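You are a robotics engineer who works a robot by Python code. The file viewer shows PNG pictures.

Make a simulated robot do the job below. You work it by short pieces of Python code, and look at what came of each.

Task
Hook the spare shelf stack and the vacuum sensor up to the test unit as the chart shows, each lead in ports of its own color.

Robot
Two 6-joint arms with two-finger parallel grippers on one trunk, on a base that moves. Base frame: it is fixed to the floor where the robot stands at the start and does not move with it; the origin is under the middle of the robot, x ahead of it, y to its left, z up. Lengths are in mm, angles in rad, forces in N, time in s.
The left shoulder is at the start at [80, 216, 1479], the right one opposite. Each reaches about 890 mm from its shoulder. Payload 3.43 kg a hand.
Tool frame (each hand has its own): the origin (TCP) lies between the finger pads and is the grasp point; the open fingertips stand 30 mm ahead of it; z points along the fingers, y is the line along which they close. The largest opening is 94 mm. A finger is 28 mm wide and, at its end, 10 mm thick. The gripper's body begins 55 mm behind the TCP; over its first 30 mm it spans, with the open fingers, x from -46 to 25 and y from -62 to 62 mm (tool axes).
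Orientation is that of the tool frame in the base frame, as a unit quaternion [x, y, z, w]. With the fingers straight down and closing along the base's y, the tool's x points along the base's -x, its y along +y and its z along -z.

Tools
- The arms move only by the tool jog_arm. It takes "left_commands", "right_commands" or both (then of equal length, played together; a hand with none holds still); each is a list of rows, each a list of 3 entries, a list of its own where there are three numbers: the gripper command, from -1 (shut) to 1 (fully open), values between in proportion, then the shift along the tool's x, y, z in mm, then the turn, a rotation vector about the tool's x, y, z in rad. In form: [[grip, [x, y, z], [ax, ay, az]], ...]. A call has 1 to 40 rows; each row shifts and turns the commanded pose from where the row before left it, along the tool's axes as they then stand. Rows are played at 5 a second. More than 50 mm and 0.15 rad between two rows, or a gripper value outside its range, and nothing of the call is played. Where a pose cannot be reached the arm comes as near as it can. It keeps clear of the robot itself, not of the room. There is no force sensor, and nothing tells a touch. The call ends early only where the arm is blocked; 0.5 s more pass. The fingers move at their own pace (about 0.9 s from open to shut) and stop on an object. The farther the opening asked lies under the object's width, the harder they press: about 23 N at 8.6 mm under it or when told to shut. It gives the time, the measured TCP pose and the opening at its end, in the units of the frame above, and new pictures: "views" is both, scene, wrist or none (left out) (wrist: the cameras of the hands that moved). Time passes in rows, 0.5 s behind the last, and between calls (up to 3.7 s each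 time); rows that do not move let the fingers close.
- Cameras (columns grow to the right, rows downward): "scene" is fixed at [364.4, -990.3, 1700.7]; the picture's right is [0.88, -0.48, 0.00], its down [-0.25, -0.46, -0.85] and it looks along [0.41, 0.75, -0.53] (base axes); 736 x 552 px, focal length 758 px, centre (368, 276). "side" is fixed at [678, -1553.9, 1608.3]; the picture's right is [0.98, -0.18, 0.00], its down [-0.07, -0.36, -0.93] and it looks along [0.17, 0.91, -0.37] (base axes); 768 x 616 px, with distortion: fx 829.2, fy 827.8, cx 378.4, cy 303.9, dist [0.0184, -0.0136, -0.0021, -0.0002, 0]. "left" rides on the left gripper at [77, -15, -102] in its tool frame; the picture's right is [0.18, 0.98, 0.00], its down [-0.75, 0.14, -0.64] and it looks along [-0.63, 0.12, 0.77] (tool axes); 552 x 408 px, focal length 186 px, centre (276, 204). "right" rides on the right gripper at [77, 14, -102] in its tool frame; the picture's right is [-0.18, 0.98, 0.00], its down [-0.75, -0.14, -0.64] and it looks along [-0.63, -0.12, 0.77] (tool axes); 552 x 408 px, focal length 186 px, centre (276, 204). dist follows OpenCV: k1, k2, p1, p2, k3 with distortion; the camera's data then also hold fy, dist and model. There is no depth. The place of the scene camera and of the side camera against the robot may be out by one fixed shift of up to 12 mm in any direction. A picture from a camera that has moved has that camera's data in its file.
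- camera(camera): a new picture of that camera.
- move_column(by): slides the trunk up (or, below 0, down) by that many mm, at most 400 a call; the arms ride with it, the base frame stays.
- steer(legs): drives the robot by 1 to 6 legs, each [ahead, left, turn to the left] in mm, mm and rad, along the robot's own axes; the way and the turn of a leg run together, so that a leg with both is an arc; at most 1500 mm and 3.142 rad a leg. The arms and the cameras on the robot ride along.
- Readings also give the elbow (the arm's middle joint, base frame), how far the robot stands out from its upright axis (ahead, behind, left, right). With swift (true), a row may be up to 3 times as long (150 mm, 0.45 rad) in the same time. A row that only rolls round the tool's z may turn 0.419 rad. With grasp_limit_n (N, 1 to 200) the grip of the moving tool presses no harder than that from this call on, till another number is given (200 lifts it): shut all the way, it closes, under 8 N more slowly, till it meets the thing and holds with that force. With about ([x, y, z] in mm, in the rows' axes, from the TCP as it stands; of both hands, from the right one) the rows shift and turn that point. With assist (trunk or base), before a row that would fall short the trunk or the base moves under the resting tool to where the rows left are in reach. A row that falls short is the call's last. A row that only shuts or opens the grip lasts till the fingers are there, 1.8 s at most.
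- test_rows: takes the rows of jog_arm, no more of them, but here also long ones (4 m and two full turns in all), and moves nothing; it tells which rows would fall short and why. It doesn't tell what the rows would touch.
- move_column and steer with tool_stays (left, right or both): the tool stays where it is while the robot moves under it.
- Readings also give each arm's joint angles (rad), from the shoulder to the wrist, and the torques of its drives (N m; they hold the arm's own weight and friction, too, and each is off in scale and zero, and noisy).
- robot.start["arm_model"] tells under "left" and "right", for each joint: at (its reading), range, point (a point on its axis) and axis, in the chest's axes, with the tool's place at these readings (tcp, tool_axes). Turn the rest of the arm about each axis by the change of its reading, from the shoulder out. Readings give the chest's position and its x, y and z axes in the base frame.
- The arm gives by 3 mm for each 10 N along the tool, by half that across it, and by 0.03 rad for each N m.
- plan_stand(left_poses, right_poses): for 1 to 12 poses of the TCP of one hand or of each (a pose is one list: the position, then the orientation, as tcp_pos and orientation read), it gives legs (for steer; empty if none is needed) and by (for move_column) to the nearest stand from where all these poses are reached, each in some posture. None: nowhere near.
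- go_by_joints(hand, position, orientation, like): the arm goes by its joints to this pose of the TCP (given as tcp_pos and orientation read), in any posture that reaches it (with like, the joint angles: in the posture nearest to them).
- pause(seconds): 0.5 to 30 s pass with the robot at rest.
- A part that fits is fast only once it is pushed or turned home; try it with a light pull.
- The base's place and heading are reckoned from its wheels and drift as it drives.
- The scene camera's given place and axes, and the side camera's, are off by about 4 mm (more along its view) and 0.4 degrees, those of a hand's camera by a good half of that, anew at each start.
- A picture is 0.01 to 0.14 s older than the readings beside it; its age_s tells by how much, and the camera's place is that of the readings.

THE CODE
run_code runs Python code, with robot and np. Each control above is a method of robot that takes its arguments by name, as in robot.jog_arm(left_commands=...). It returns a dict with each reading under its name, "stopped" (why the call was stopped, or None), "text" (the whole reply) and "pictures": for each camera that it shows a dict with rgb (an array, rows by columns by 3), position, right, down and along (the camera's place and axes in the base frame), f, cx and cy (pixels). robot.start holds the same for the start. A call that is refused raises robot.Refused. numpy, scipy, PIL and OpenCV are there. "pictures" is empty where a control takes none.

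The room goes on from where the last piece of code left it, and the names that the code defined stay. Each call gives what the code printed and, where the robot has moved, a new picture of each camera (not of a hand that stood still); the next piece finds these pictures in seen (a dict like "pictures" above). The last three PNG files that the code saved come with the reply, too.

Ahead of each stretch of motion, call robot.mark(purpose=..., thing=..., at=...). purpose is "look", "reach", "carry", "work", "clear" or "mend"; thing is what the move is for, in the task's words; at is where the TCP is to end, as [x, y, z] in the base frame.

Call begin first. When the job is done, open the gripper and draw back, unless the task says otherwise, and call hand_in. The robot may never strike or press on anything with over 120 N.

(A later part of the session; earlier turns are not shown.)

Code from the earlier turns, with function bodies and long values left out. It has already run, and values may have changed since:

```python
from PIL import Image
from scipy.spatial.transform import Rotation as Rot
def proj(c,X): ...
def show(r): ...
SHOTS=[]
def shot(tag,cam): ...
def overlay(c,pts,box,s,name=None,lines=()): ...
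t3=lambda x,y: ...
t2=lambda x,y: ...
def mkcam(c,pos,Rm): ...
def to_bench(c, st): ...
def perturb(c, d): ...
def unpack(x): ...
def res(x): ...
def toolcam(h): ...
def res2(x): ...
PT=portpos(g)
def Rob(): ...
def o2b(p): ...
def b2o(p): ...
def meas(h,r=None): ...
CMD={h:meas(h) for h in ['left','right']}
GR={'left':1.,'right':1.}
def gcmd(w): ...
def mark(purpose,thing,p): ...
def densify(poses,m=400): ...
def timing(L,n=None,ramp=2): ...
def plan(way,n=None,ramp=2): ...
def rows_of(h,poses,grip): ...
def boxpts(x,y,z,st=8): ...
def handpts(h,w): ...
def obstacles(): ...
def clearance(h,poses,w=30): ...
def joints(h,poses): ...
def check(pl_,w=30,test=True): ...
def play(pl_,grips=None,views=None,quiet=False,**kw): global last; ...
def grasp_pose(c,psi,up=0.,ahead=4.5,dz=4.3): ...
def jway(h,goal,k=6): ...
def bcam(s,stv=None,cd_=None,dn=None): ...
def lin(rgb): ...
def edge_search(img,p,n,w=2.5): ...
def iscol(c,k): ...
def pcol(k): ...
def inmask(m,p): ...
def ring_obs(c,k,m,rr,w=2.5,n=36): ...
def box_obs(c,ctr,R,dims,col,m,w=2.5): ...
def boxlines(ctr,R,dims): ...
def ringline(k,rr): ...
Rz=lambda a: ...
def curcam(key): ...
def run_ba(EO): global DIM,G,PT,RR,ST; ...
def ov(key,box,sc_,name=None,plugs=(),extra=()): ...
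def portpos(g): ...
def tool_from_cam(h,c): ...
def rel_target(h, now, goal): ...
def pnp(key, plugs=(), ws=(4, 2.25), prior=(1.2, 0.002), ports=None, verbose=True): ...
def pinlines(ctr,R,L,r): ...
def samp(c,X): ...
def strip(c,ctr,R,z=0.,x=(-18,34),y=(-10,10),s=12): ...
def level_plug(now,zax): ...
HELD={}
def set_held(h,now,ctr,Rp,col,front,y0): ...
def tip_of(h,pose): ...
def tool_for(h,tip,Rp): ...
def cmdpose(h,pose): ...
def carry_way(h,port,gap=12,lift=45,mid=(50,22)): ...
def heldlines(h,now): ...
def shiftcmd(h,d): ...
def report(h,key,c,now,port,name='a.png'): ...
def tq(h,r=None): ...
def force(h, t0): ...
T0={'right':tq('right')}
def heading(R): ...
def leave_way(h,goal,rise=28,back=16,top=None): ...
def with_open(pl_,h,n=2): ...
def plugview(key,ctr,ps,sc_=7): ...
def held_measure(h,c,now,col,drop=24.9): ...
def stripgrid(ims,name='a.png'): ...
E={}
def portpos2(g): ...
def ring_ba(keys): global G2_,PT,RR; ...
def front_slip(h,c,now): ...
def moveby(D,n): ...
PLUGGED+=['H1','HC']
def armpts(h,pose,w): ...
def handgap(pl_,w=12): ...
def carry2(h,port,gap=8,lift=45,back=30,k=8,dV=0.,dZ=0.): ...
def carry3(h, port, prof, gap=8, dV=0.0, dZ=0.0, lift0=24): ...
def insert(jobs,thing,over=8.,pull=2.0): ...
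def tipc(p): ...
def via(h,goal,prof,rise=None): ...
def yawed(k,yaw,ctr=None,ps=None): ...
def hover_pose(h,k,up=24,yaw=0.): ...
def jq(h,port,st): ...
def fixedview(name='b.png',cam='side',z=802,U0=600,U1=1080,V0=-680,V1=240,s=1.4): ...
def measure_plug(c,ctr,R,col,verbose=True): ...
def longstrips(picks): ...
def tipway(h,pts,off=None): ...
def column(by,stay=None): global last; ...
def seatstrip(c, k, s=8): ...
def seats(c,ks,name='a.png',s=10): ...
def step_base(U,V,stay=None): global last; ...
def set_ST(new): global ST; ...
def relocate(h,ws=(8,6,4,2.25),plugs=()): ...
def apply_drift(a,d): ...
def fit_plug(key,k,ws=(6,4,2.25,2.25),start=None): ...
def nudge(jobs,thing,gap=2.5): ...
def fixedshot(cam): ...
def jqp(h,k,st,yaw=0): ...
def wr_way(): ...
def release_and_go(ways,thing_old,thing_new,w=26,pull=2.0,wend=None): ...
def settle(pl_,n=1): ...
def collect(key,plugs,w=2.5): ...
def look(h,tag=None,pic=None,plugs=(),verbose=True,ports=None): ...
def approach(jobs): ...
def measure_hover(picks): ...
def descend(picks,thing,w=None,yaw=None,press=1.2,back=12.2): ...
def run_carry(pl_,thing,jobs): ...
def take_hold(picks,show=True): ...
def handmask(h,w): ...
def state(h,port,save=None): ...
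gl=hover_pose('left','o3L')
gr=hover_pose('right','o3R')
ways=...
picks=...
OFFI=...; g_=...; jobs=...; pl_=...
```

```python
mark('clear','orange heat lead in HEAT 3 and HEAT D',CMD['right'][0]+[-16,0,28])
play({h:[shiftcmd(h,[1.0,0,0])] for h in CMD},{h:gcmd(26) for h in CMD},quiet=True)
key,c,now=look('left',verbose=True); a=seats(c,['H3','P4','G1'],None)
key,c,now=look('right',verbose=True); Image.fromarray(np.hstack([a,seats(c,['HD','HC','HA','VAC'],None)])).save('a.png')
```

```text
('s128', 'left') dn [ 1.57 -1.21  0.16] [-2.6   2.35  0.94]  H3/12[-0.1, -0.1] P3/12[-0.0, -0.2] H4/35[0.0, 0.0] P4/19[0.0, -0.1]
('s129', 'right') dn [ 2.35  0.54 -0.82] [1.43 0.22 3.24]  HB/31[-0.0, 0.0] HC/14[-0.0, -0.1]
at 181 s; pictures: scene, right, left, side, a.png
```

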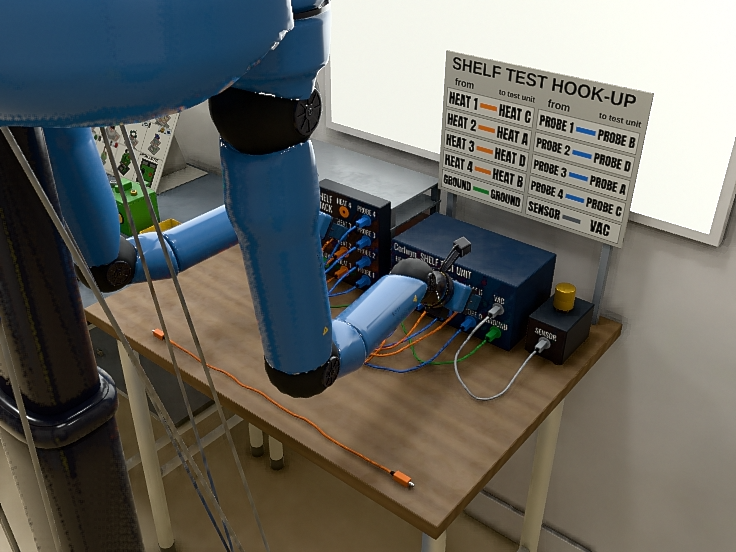

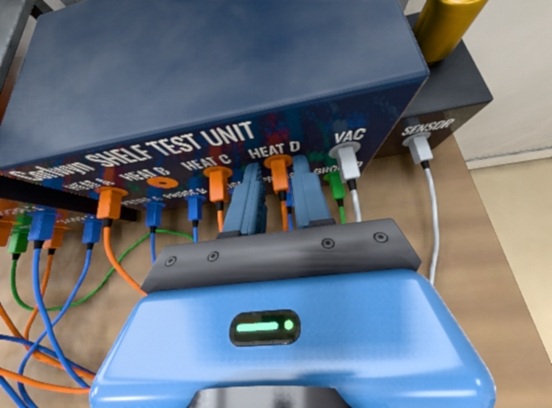

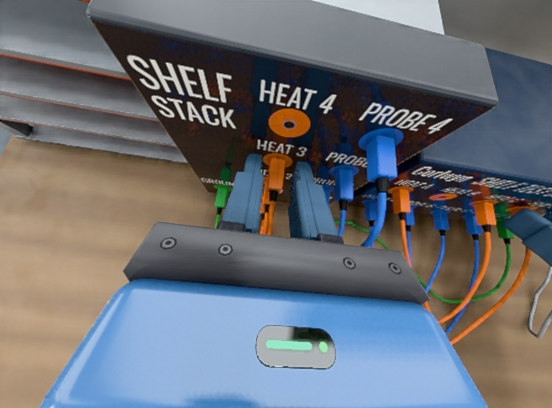

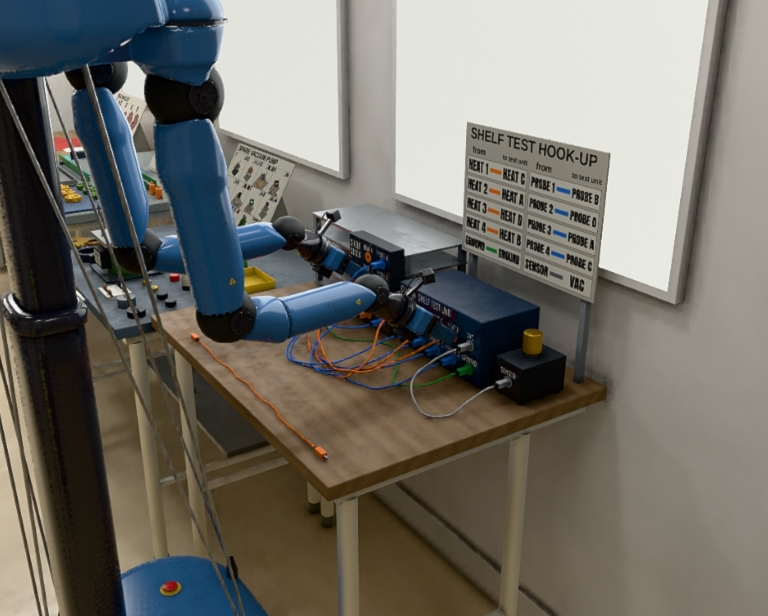

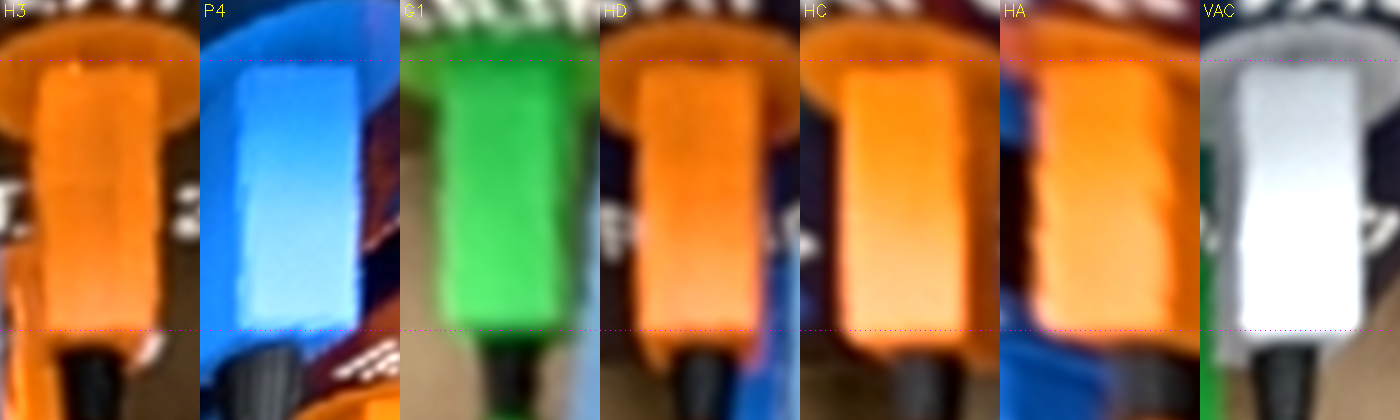

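```python
gl=hover_pose('left','o4L'); gr=hover_pose('right','o4R')
ways={'left':lambda:via('left',gl,[(.06,.0,970,970),(.4,.2,860,965),(.78,.65,725,900)],rise=[-14,0,18]),
      'right':lambda:via('right',gr,[(.03,.05,985,935),(.35,.5,875,940),(.75,.85,730,895)],rise=[-10,0,22])}
pl_=plan({h:f() for h,f in ways.items()}); check(pl_,26,False); print('gap',handgap(pl_))
t=robot.test_rows(**{h+'_commands':rows_of(h,pl_[h],GR[h]) for h in pl_})['text']; print(t)
if 'fall short' not in t:
    release_and_go(ways,'orange heat lead H3-HD','last orange heat lead, both plugs'); picks={'left':'o4L','right':'o4R'}; measure_hover(picks)
```

```text
left 15 rows j4 min 1.68 j6 -1.78..-0.78 j7 end -1.08 {('fing', 'stack'): (13.2, 0), ('fing', 'H3'): (2.0, 0), ('fing', 'table'): (24.9, 14)}
right 15 rows j4 min 1.61 j6 -1.90..-0.66 j7 end -0.98 {('fing', 'unit'): (11.8, 0), ('fing', 'HC'): (20.4, 0), ('fing', 'HD'): (4.1, 0)}
gap (np.float64(119.8), 14)
every row is in reach
left 15 rows j4 min 1.68 j6 -1.78..-0.78 j7 end -1.08 {('fing', 'stack'): (13.2, 0), ('fing', 'H3'): (2.0, 0), ('fing', 'table'): (24.9, 14)}
right 15 rows j4 min 1.61 j6 -1.90..-0.66 j7 end -0.98 {('fing', 'unit'): (11.8, 0), ('fing', 'HC'): (20.4, 0), ('fing', 'HD'): (4.1, 0)}
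left t 184.3 tcp [640.13  18.8  852.2 ] err [-4.42 -0.92  1.87] rot err mrad [ 9.82 -3.84  2.43] w 25.8 q [-0.52 -0.38  1.68 -0.84 -1.8  -1.06] tq [-1.2   2.32  5.58 -1.14 -0.48  0.08] cz 1437.6
right t 184.3 tcp [ 645.91 -538.84  852.1 ] err [ 1.82 -2.42 -0.93] rot err mrad [ 0.14 -1.44  4.81] w 25.8 q [-0.58 -0.36  1.67 -0.79 -1.89 -0.99] tq [ 0.88  2.1   5.27 -0.7  -0.52  0.06] cz 1437.6
no features
left ring points 0 true-cmd [-5.62  0.21  1.36] read-cmd [-4.42 -0.92  1.87]
o4L n 25 moved [-0.59  1.83  0.  ] dpsi 1.0
no features
right ring points 0 true-cmd [ 1.   -2.68 -2.48] read-cmd [ 1.82 -2.42 -0.93]
o4R n 38 moved [ 0.78 -1.31  0.  ] dpsi 0.4
at 184 s; pictures: scene, right, left, side, a.png
```

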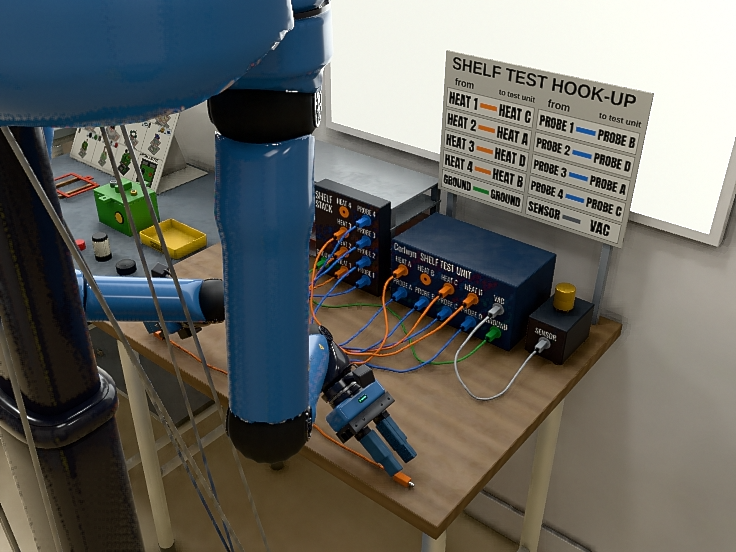

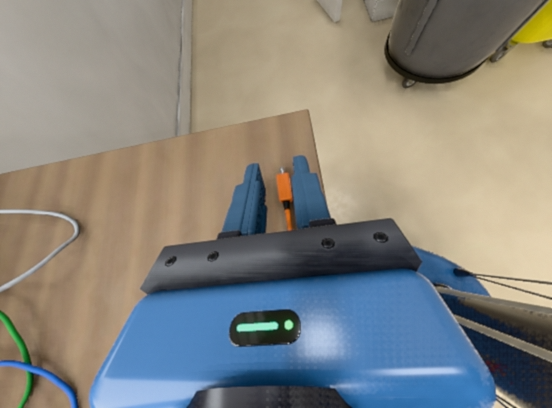

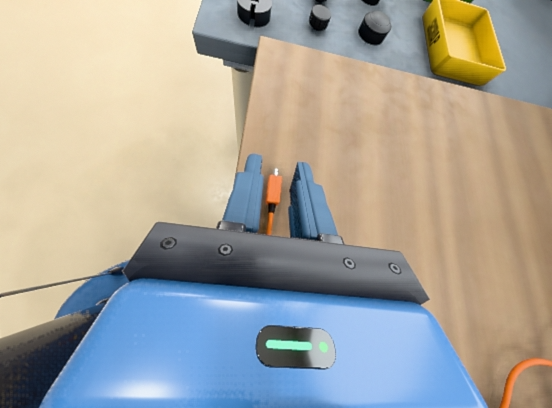

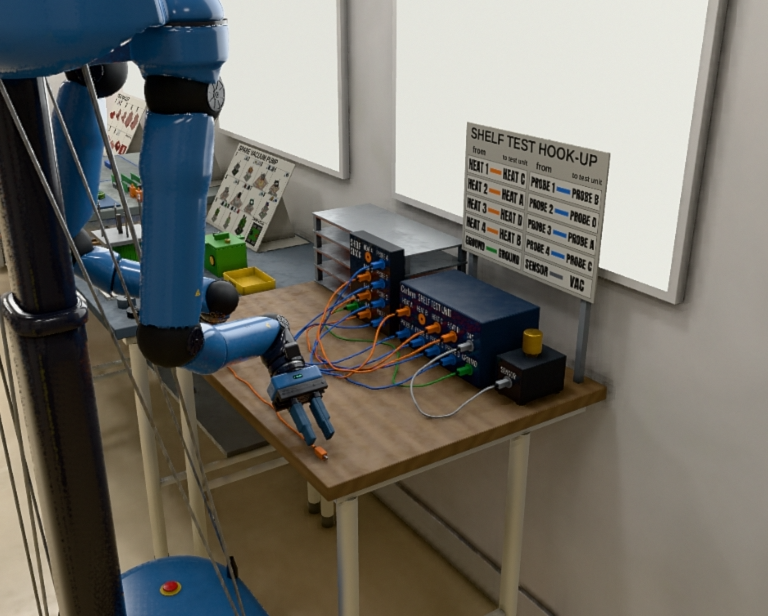

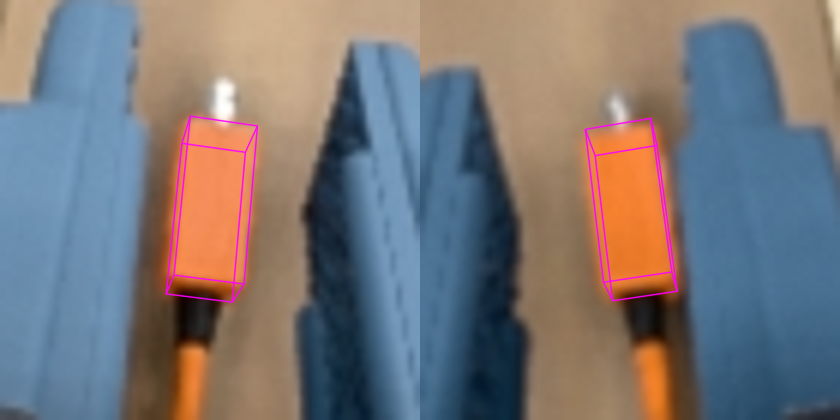

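```python
descend(picks,'last orange heat lead, both plugs',press=1.3); take_hold(picks)
print(HELD)
```

```text
left front 12.6 move [  3.44  -1.48 -24.67]
right front 12.0 move [ -0.88   0.07 -24.45]
left 5 rows j4 min 1.57 j6 -1.77..-1.74 j7 end -1.03 {('fing', 'table'): (0.0, 3)}
right 5 rows j4 min 1.58 j6 -1.88..-1.85 j7 end -0.93 {('fing', 'table'): (3.1, 3)}
left t 186.1 tcp [644.25  17.77 829.  ] err [-3.75 -0.47  3.34] rot err mrad [12.73 -3.85  0.88] w 11.0 q [-0.5  -0.34  1.58 -0.83 -1.75 -1.02] tq [-1.23  0.86  3.65  0.68  0.33  0.12] cz 1437.9
right t 186.1 tcp [ 644.93 -537.79  829.2 ] err [ 1.72 -1.45  0.62] rot err mrad [-5.58 -3.5   6.83] w 11.0 q [-0.59 -0.33  1.57 -0.77 -1.84 -0.93] tq [1.09 0.54 3.86 0.55 0.33 0.05] cz 1437.9
no features
left ring points 0 z 828.85 read z 829.0 tilt 55.11 drop 25.8
pin y [-1.3 -1.1 -1.2 -1.2 -1.1] front 13.90
no features
right ring points 0 z 827.42 read z 829.2 tilt 55.16 drop 24.9
pin y [0.9 0.9 0.8 0.6 0.5] front 14.80
hold ok True
{'left': {'tip': array([ 5.44,  0.98, 52.9 ]), 'R': array([[ 0.57,  0.  ,  0.82],
       [-0.  , -1.  , -0.  ],
       [ 0.82,  0.  , -0.57]]), 'col': 'o'}, 'right': {'tip': array([ 6.65, -0.76, 53.15]), 'R': array([[ 0.57,  0.  ,  0.82],
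       [ 0.  , -1.  ,  0.  ],
       [ 0.82, -0.  , -0.57]]), 'col': 'o'}}
at 186 s; pictures: scene, right, left, side, a.png
```

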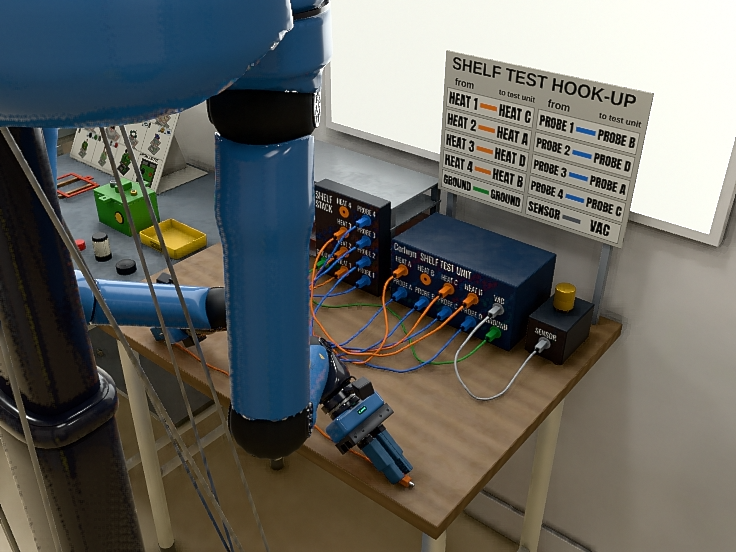

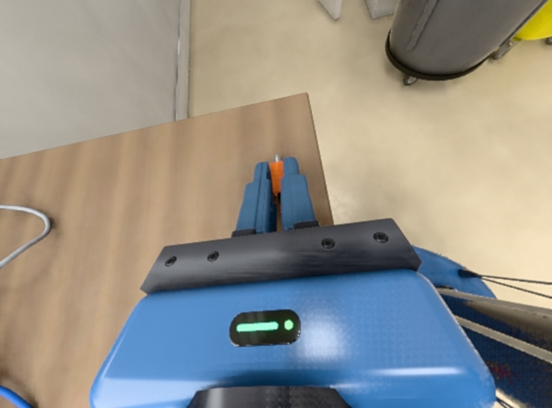

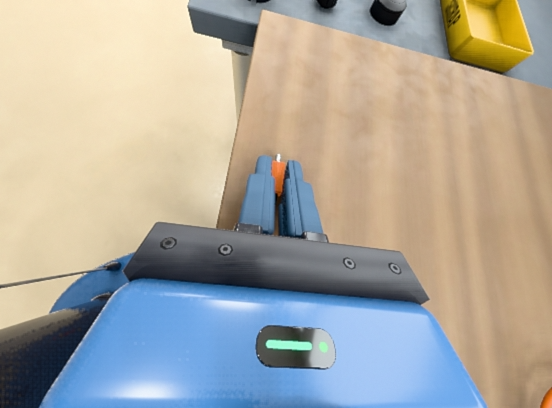

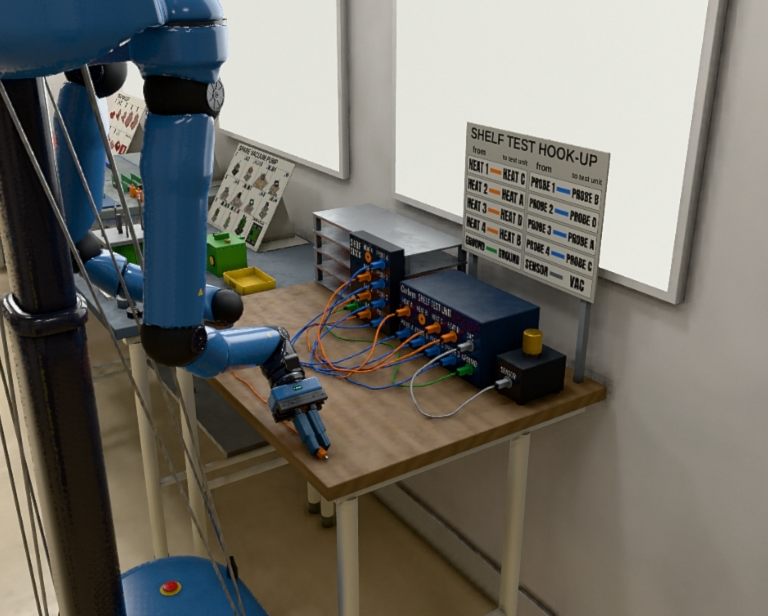

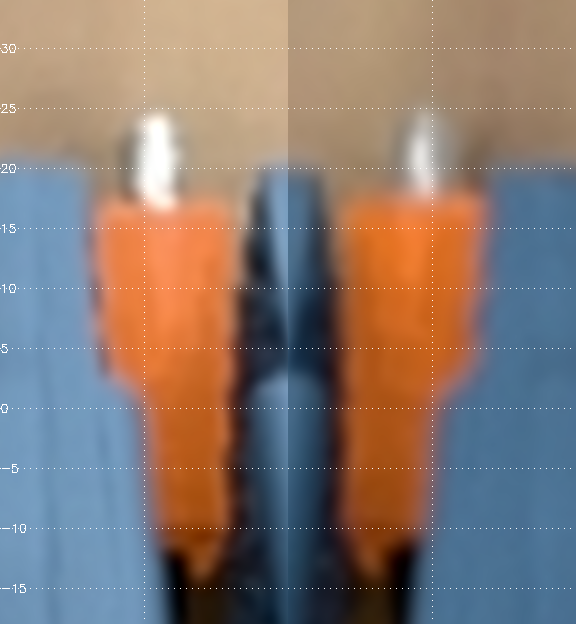

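```python
HELD['left']['tip'][1]=0.75; HELD['right']['tip'][1]=-0.6
OFFI['left']=np.array([-4.6,-2.8,0.7]); OFFI['right']=np.array([-1.9,-4.2,-1.7])
t0=tip_of('left',CMD['left'])[0]+OFFI['left']; a0=np.degrees(heading(CMD['left'][1])); print(t0,a0)
wl=tipway('left',[(t0[0],t0[1]-2,832,a0-1),(715,45,915,68),(820,0,985,42),(935,-60,1010,17),(1000,-111,990,2),(*(PT['H4']-[7,0,0]),0)])
wr_=carry3('right','HB',[(.2,.2,695,880),(.45,.47,780,935),(.72,.75,870,950),(.96,.97,958,925),(1,1,1005,895)],gap=7)
pl_=settle(plan({'left':wl,'right':wr_})); print(handgap(pl_)); jobs={'left':'H4','right':'HB'}
for i in range(len(pl_['left'])):
    a=tip_of('left',pl_['left'][i])[0]; b=tip_of('right',pl_['right'][i])[0]; print(i,a.round(),b.round(),round(np.linalg.norm(a-b)))
run_carry(pl_,'last orange heat lead to HEAT 4 and HEAT B',jobs)
```

```text
[643.27  61.62 799.98] 91.11223241598913
(np.float64(89.0), 16)
0 [648.  64. 813.] [ 643. -584.  818.] 647
1 [650.  62. 838.] [ 649. -582.  841.] 644
2 [665.  59. 864.] [ 673. -574.  864.] 632
3 [689.  54. 888.] [ 699. -562.  883.] 617
4 [715.  49. 910.] [ 725. -548.  904.] 598
5 [739.  41. 931.] [ 751. -531.  922.] 573
6 [764.  31. 951.] [ 778. -512.  934.] 544
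7 [791.  19. 969.] [ 804. -490.  941.] 510
8 [818.   6. 982.] [ 829. -466.  946.] 473
9 [847.  -8. 992.] [ 855. -440.  949.] 434
10 [ 877.  -22. 1000.] [ 881. -413.  949.] 394
11 [ 907.  -38. 1007.] [ 908. -382.  944.] 350
12 [ 937.  -55. 1009.] [ 935. -353.  934.] 307
13 [ 965.  -77. 1005.] [ 963. -333.  923.] 269
14 [ 992. -100.  995.] [ 991. -322.  902.] 241
15 [1013. -112.  984.] [1016. -320.  892.] 228
16 [1024. -115.  976.] [1031. -320.  890.] 223
17 [1024. -115.  976.] [1031. -320.  890.] 223
left 18 rows j4 min 1.63 j6 -1.81..-0.88 j7 end -2.94 {('fing', 'table'): (13.7, 0), ('fing', 'stack'): (16.7, 17)}
right 18 rows j4 min 1.47 j6 -1.89..-0.72 j7 end -2.41 {('fing', 'table'): (17.9, 0), ('fing', 'unit'): (20.3, 16)}
hand gap (np.float64(89.0), 16)
every row is in reach
left t 190.3 tcp [ 973.37 -115.02 1002.5 ] err [-4.11 -1.16  0.52] rot err mrad [ 4.89 -1.09 -0.31] w 10.9 q [-0.19 -0.03  1.86 -0.18 -0.88 -2.93] tq [-1.27  8.87  7.17 -0.25  1.1   0.14] cz 1436.7
right t 190.3 tcp [ 982.4  -321.46  915.1 ] err [-0.69 -0.58 -0.08] rot err mrad [ 4.81 -0.07  4.08] w 10.9 q [-0.43  0.07  1.48 -0.57 -0.71 -2.41] tq [ 0.37 11.38  7.72 -0.37  0.74  0.09] cz 1436.7
left H4 tip-port [-6.54  0.51  0.48] true-cmd [-4.25 -2.41  0.98] rot [ 7. -4. -1.] rings H4/26 P4/15 own ring residual px [0.01 0.03]
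right HB tip-port [-5.71 -0.78  0.54] true-cmd [-0.63 -5.22 -1.2 ] rot [ 5. -1.  3.] rings P3/12 P4/11 HA/13 HB/25 HC/16 PD/10 HD/14 VAC/12 own ring residual px [-0.01  0.04]
at 190 s; pictures: scene, right, left, side, b.png
```

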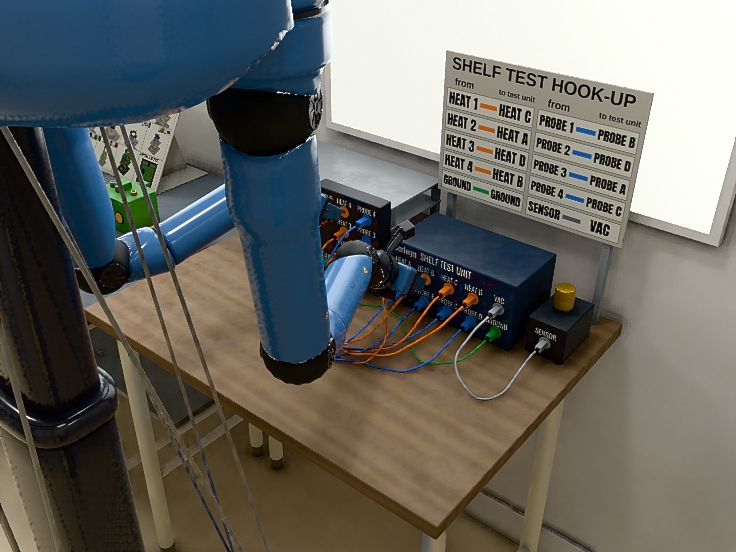

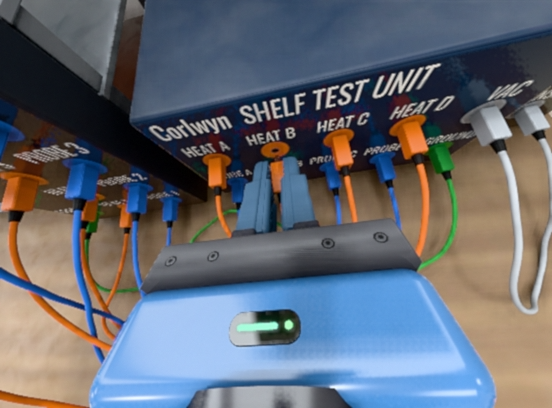

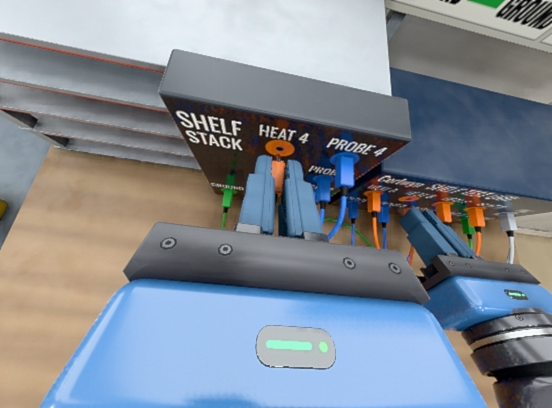

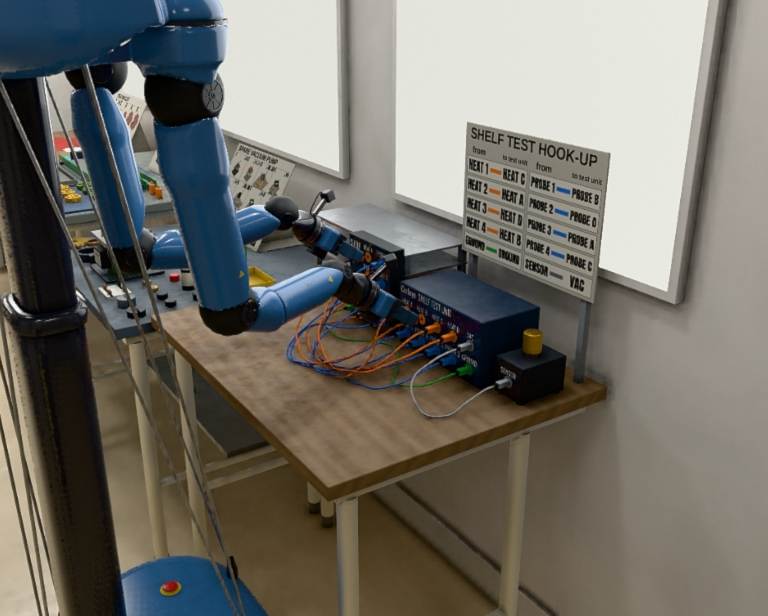

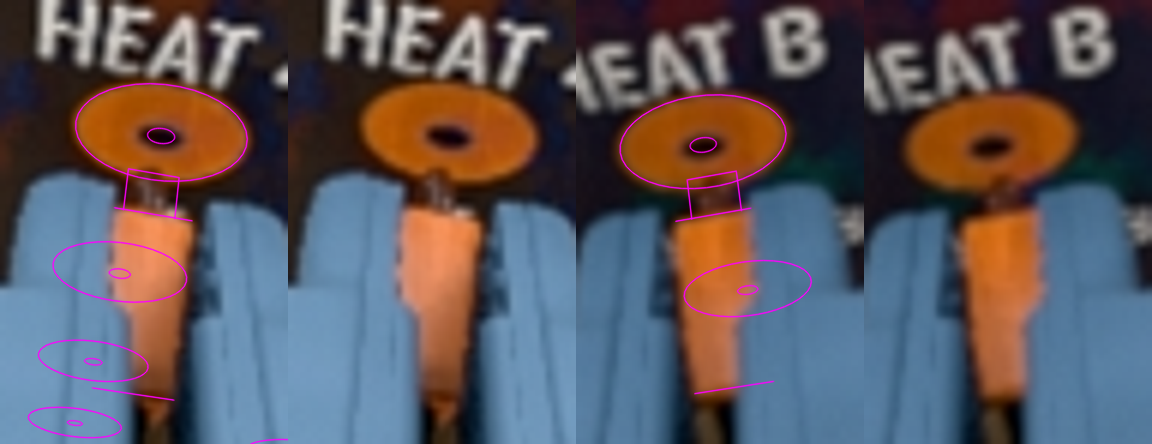

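```python
E['right'][1]+=0.3; print(E)
insert(jobs,'last orange heat lead into HEAT 4 and HEAT B',over=8.5)
```

```text
{'left': array([-6.54,  0.51,  0.48]), 'right': array([-5.71, -0.48,  0.54])}
entered?
no features
  left H4 tip-port [ 2.03  1.1  -1.05]  true-cmd [-7.51 -1.22  0.3 ] read-cmd [-7.  -0.8  1. ] F [2. 1. 3.] ring points 0
  right HB tip-port [3.15 0.2  0.07]  true-cmd [-2.92 -4.77 -1.01] read-cmd [-2.7 -1.1  0.6] F [ 9. -2. -2.] ring points 60
pressed
no features
  left H4 tip-port [ 7.71  0.75 -0.99]  true-cmd [-14.18  -1.63   0.65] read-cmd [-12.4  -1.5   0.9] F [13.  1.  1.] ring points 0
  right HB tip-port [ 9.39  0.22 -0.1 ]  true-cmd [-8.88 -4.72 -0.64] read-cmd [-8.8 -1.7 -0.2] F [20. -1. -4.] ring points 40
NOT OK
at 192 s; pictures: scene, right, left, side, a.png
```

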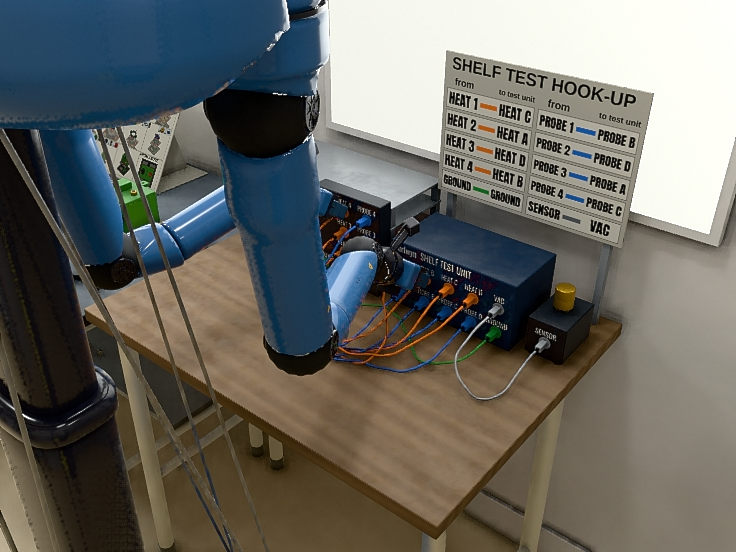

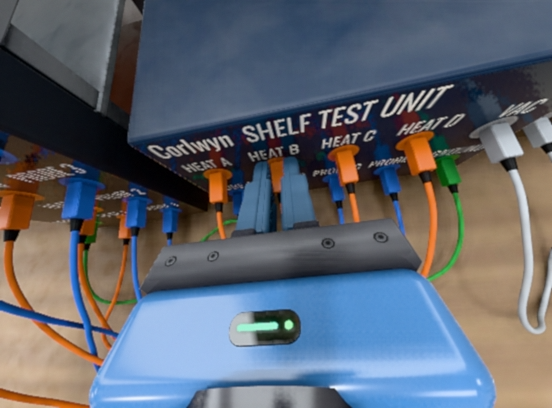

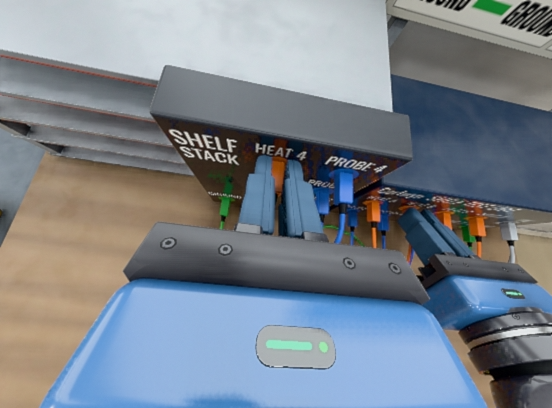

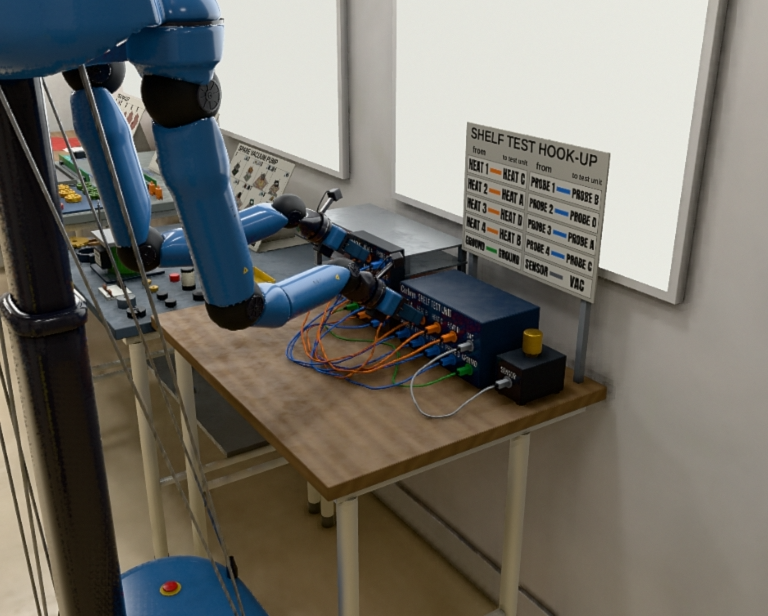

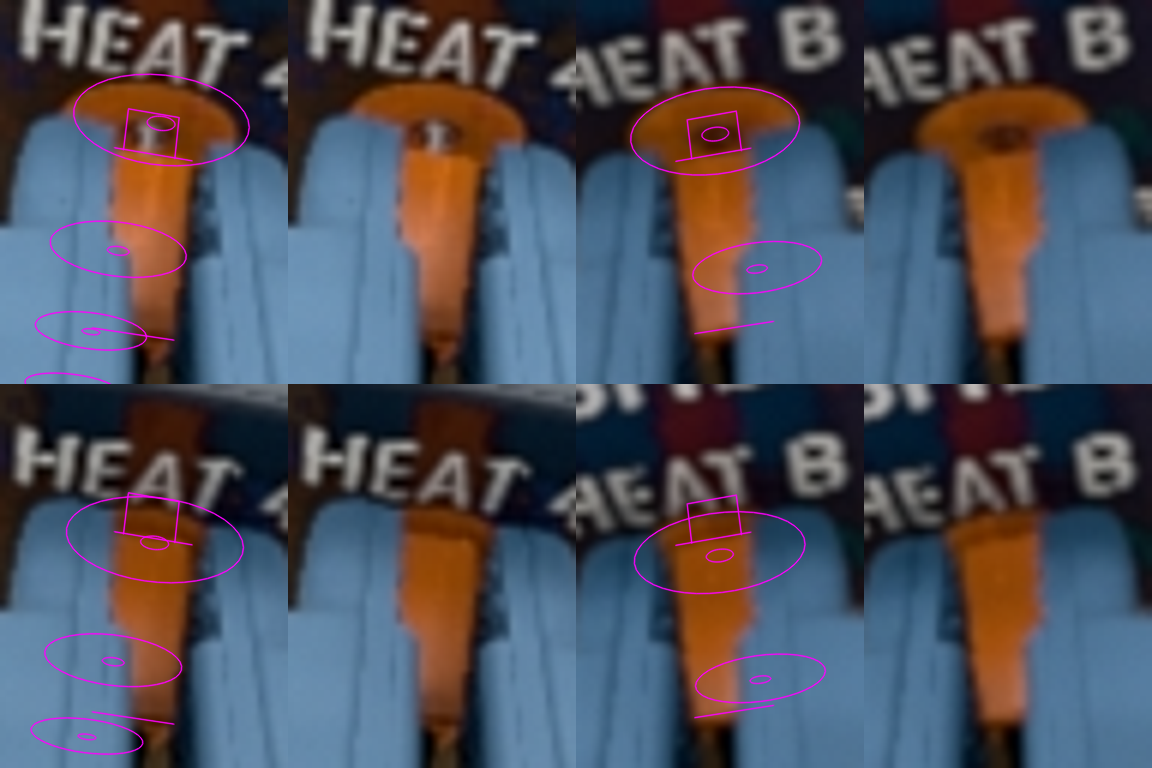

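```python
import cv2
from scipy.optimize import least_squares
ls=[s['tag'] for s in SHOTS if s['cam']=='left'][-3:]; print(ls)
cA=curcam((ls[0],'left'))
def pj(c,P,dp=np.zeros(3),dr=np.zeros(3)):
    # camera moved by dp and turned by dr about its centre (bench axes)
    Rr=Rot.from_rotvec(dr).as_matrix(); Q=(P-(c['position']+dp))@Rr+c['position']; return proj(c,Q)
from scipy.ndimage import map_coordinates, gaussian_filter
def gray(c): return c['rgb'].astype(float).min(2)
U0=PT['H4'][0]+1.0
def panel_pts(U):
    V,Z=np.meshgrid(np.arange(-185,-45,0.6),np.arange(965,1008,0.6)); return np.c_[np.full(V.size,U),V.ravel(),Z.ravel()],V.shape
P,shp=panel_pts(U0)
def samp(g,q): return map_coordinates(g,[q[:,1]-0.0,q[:,0]-0.0],order=1,mode='nearest')
qa=proj(cA,P); Ia=samp(gaussian_filter(gray(cA),0.7),qa)
from scipy.ndimage import binary_dilation
rgbA=np.stack([samp(cA['rgb'][...,i].astype(float),qa) for i in range(3)],1)
txt=((rgbA.min(1)>120)&(rgbA.max(1)-rgbA.min(1)<35)).reshape(shp); m=binary_dilation(txt,iterations=3).ravel()
m&=(P[:,2]<1003)
m&=~((abs(P[:,1]-PT['H4'][1])<24)&(P[:,2]<987))&~((abs(P[:,1]-PT['P4'][1])<20)&(P[:,2]<987))
outs=[Ia.reshape(shp)[::-1,::-1],(m*255.).reshape(shp)[::-1,::-1]]
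def left_by_text(tag,show=True):
    cB=curcam((tag,'left')); x=np.zeros(6)
    for sg in (2.,1.2,0.7):
        gA=samp(gaussian_filter(gray(cA),sg),qa)[m]; gB=gaussian_filter(gray(cB),sg)
        def res(x):
            b=samp(gB,pj(cB,P[m],x[:3],x[3:]*1e-3)); A=np.c_[b,np.ones(len(b))]; k=np.linalg.lstsq(A,gA,rcond=None)[0]
            return np.r_[(A@k-gA)/60,x[:3]/3,x[3:]/3]
        x=least_squares(res,x,loss='soft_l1',diff_step=None,x_scale=1.,jac='3-point').x
    now=tool_from_cam('left',cB); tip=tip_of('left',now)[0]; Rr=Rot.from_rotvec(x[3:]*1e-3).as_matrix()
    tip2=cB['position']+x[:3]+Rr@(tip-cB['position'])
    print(tag,'x',x.round(2),'tip-port',(tip-PT['H4']).round(2),'->',(tip2-PT['H4']).round(2))
    return samp(gaussian_filter(gray(cB),0.7),pj(cB,P,x[:3],x[3:]*1e-3)).reshape(shp)[::-1,::-1], tip2-PT['H4']
for t in ls[1:]: outs.append(left_by_text(t)[0])
Image.fromarray(np.clip(np.vstack(outs),0,255).astype(np.uint8)).resize((shp[1]*3,shp[0]*4*3)).save('a.png')
```

```text
['s134', 's136', 's138']
s136 x [ 1.1  -1.59  1.29  1.34  1.07 -1.21] tip-port [ 2.03  1.1  -1.05] -> [ 2.96 -0.4   0.13]
s138 x [ 1.46 -1.17  1.08  0.96  0.04 -1.39] tip-port [ 7.71  0.75 -0.99] -> [ 9.14 -0.4   0.07]
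at 192 s; pictures: a.png
```

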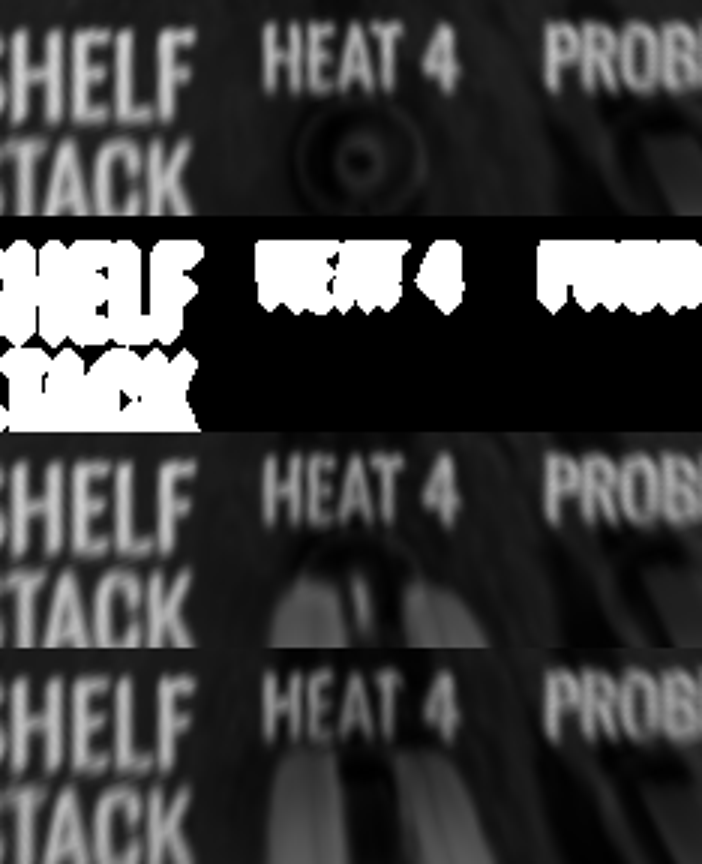

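```python
D={'left':9.14,'right':9.39}
mark('work','last orange heat lead, light pull at HEAT 4 and HEAT B',CMD['right'][0]+[-10.6,0,0])
play(moveby({h:[-(9.5+8.5-D[h])-2.0,0,0] for h in jobs},2),quiet=True)
S={h:state(h,p) for h,p in jobs.items()}
left_by_text([s['tag'] for s in SHOTS if s['cam']=='left'][-1])
Image.fromarray(np.hstack([S[h][2] for h in jobs])).save('a.png')
```

```text
no features
  left H4 tip-port [ 8.69  1.15 -0.37]  true-cmd [-2.61 -1.19  0.76] read-cmd [-1.8 -1.5  0.5] F [ 1.  2. -1.] ring points 10
  right HB tip-port [9.33 0.17 0.01]  true-cmd [ 1.44 -4.91 -0.96] read-cmd [ 1.7 -1.8 -0.5] F [ 4. -2. -1.] ring points 49
s140 x [ 0.42 -1.42  0.48 -0.39  0.06 -0.82] tip-port [ 8.69  1.15 -0.37] -> [ 9.1  -0.39  0.1 ]
at 193 s; pictures: scene, side, a.png
```

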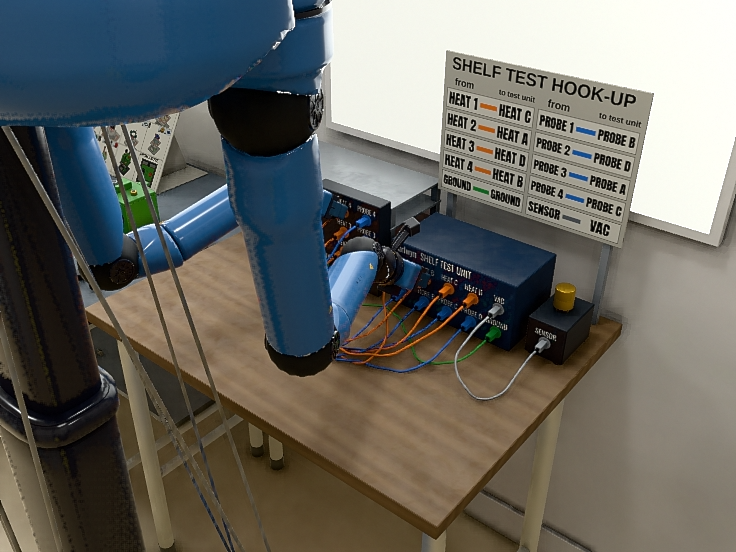

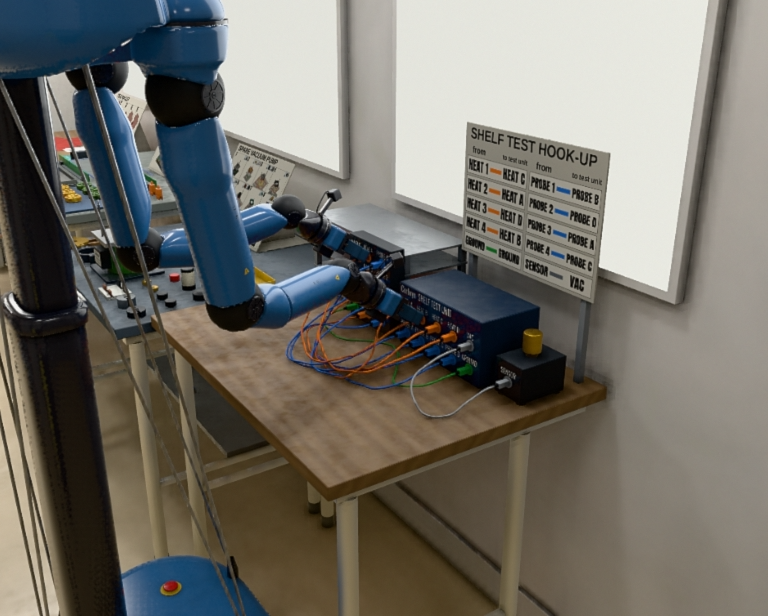

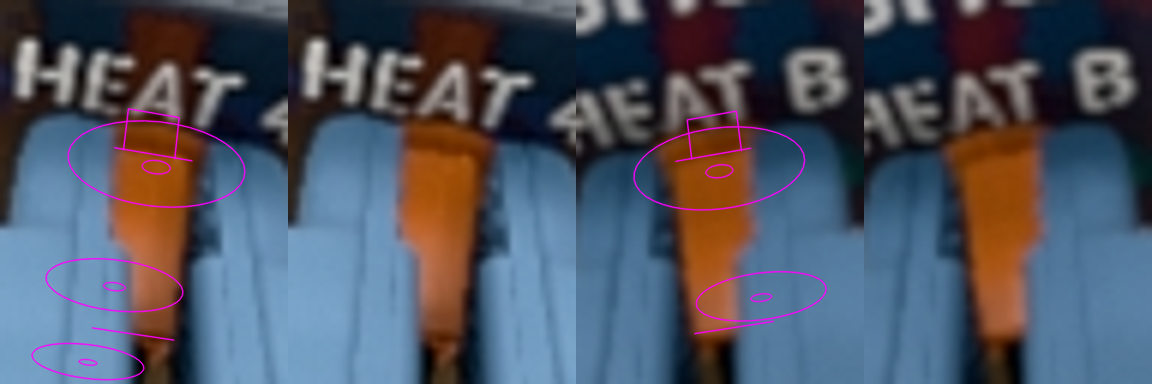

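```python
for h,p in jobs.items(): PLUGGED.append(p); HELD.pop(h); T0.pop(h)
def retreat(h,pts): 
    p0,R0=CMD[h]; return [(p0+np.array(d,float),R0) for d in pts]
RT={'left':[[-14,0,18],[-48,2,52],[-100,12,88],[-150,25,105]],'right':[[-10,0,22],[-36,-3,72],[-90,-22,128],[-160,-50,165]]}
pl_=plan({h:retreat(h,RT[h]) for h in RT}); check(pl_,26,False); print(handgap(pl_),len(pl_['left']))
t=robot.test_rows(**{h+'_commands':rows_of(h,pl_[h],GR[h]) for h in pl_})['text']; print(t)
if 'fall short' not in t:
    mark('clear','last orange heat lead',pl_['right'][-1][0])
    play({h:[shiftcmd(h,[1.0,0,0])] for h in RT},{h:gcmd(26) for h in RT},quiet=True)
    pl_=plan({h:retreat(h,RT[h]) for h in RT}); n=len(pl_['left']); k=int(np.ceil(n*0.5))
    play(pl_,{h:[gcmd(26)]*k+[1.0]*(n-k) for h in RT})
```

```text
left 8 rows j4 min 1.85 j6 -1.20..-0.91 j7 end -3.00 {('fing', 'stack'): (10.1, 0), ('fing', 'H4'): (2.0, 0)}
right 8 rows j4 min 1.51 j6 -1.21..-0.75 j7 end -2.63 {('fing', 'unit'): (13.4, 0), ('fing', 'HA'): (21.4, 0), ('fing', 'HB'): (4.1, 0)}
(np.float64(86.9), 1) 8
every row is in reach
left t 196.0 tcp [ 837.6   -91.28 1107.  ] err [-4.56 -1.91  0.5 ] rot err mrad [ 0.55 -4.8  -2.14] w 93.9 q [-0.19 -0.33  2.47 -0.14 -1.19 -3.  ] tq [-1.68  4.    6.38 -0.33  1.    0.13] cz 1437.7
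right t 196.0 tcp [ 837.43 -373.11 1077.9 ] err [ 0.24 -2.71 -1.75] rot err mrad [4.24 1.85 6.  ] w 94.4 q [-0.51 -0.31  2.36 -0.46 -1.2  -2.64] tq [ 0.65  5.    6.88 -0.49  0.88  0.11] cz 1437.7
at 196 s; pictures: scene, right, left, side
```

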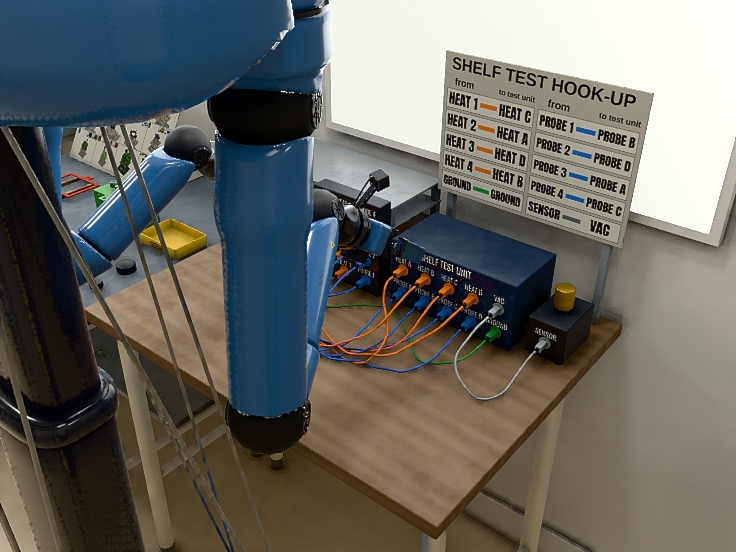

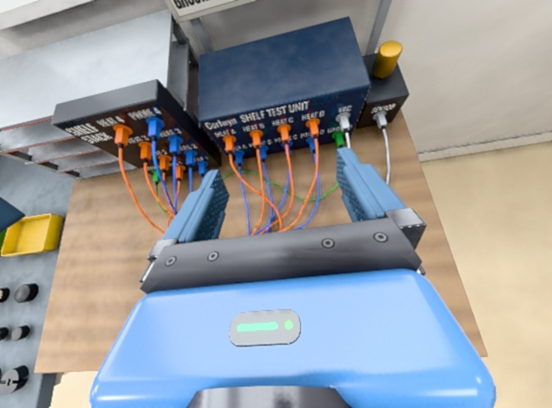

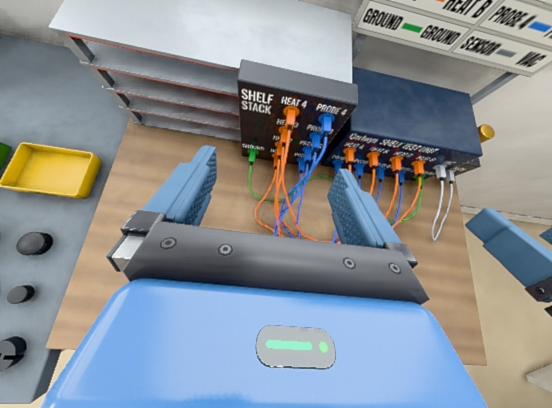

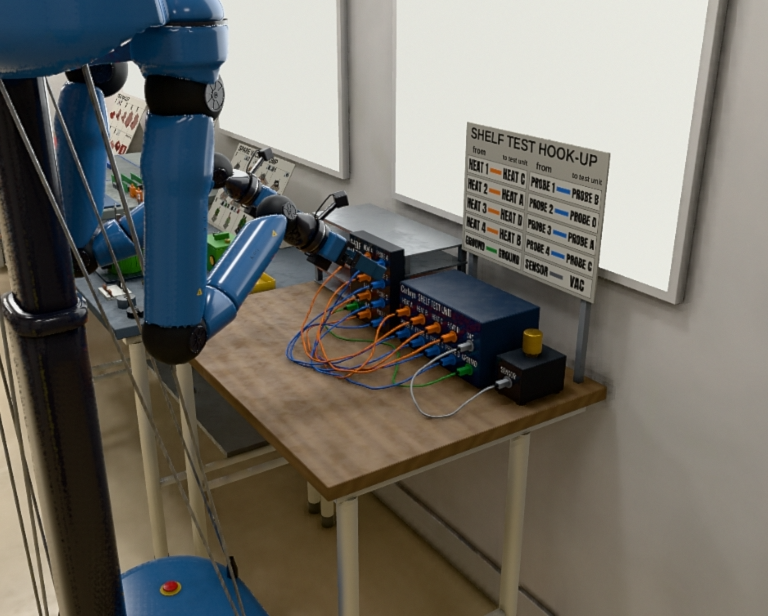

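```python
def big(c,box,s): return Image.fromarray(c['rgb']).crop(box).resize(((box[2]-box[0])*s,(box[3]-box[1])*s),Image.LANCZOS)
big(seen['side'],(280,220,570,425),4).save('a.png')
a=big(seen['right'],(95,85,415,215),4); b=big(seen['left'],(210,75,530,205),4)
Image.fromarray(np.vstack([np.array(a),np.array(b)])).save('b.png')
big(seen['scene'],(310,40,670,410),3).save('c.png')
print(len(PLUGGED),sorted(PLUGGED))
```

```text
20 ['G1', 'G2', 'H1', 'H2', 'H3', 'H4', 'HA', 'HB', 'HC', 'HD', 'P1', 'P2', 'P3', 'P4', 'PA', 'PB', 'PC', 'PD', 'S', 'VAC']
at 196 s; pictures: a.png, b.png, c.png
```

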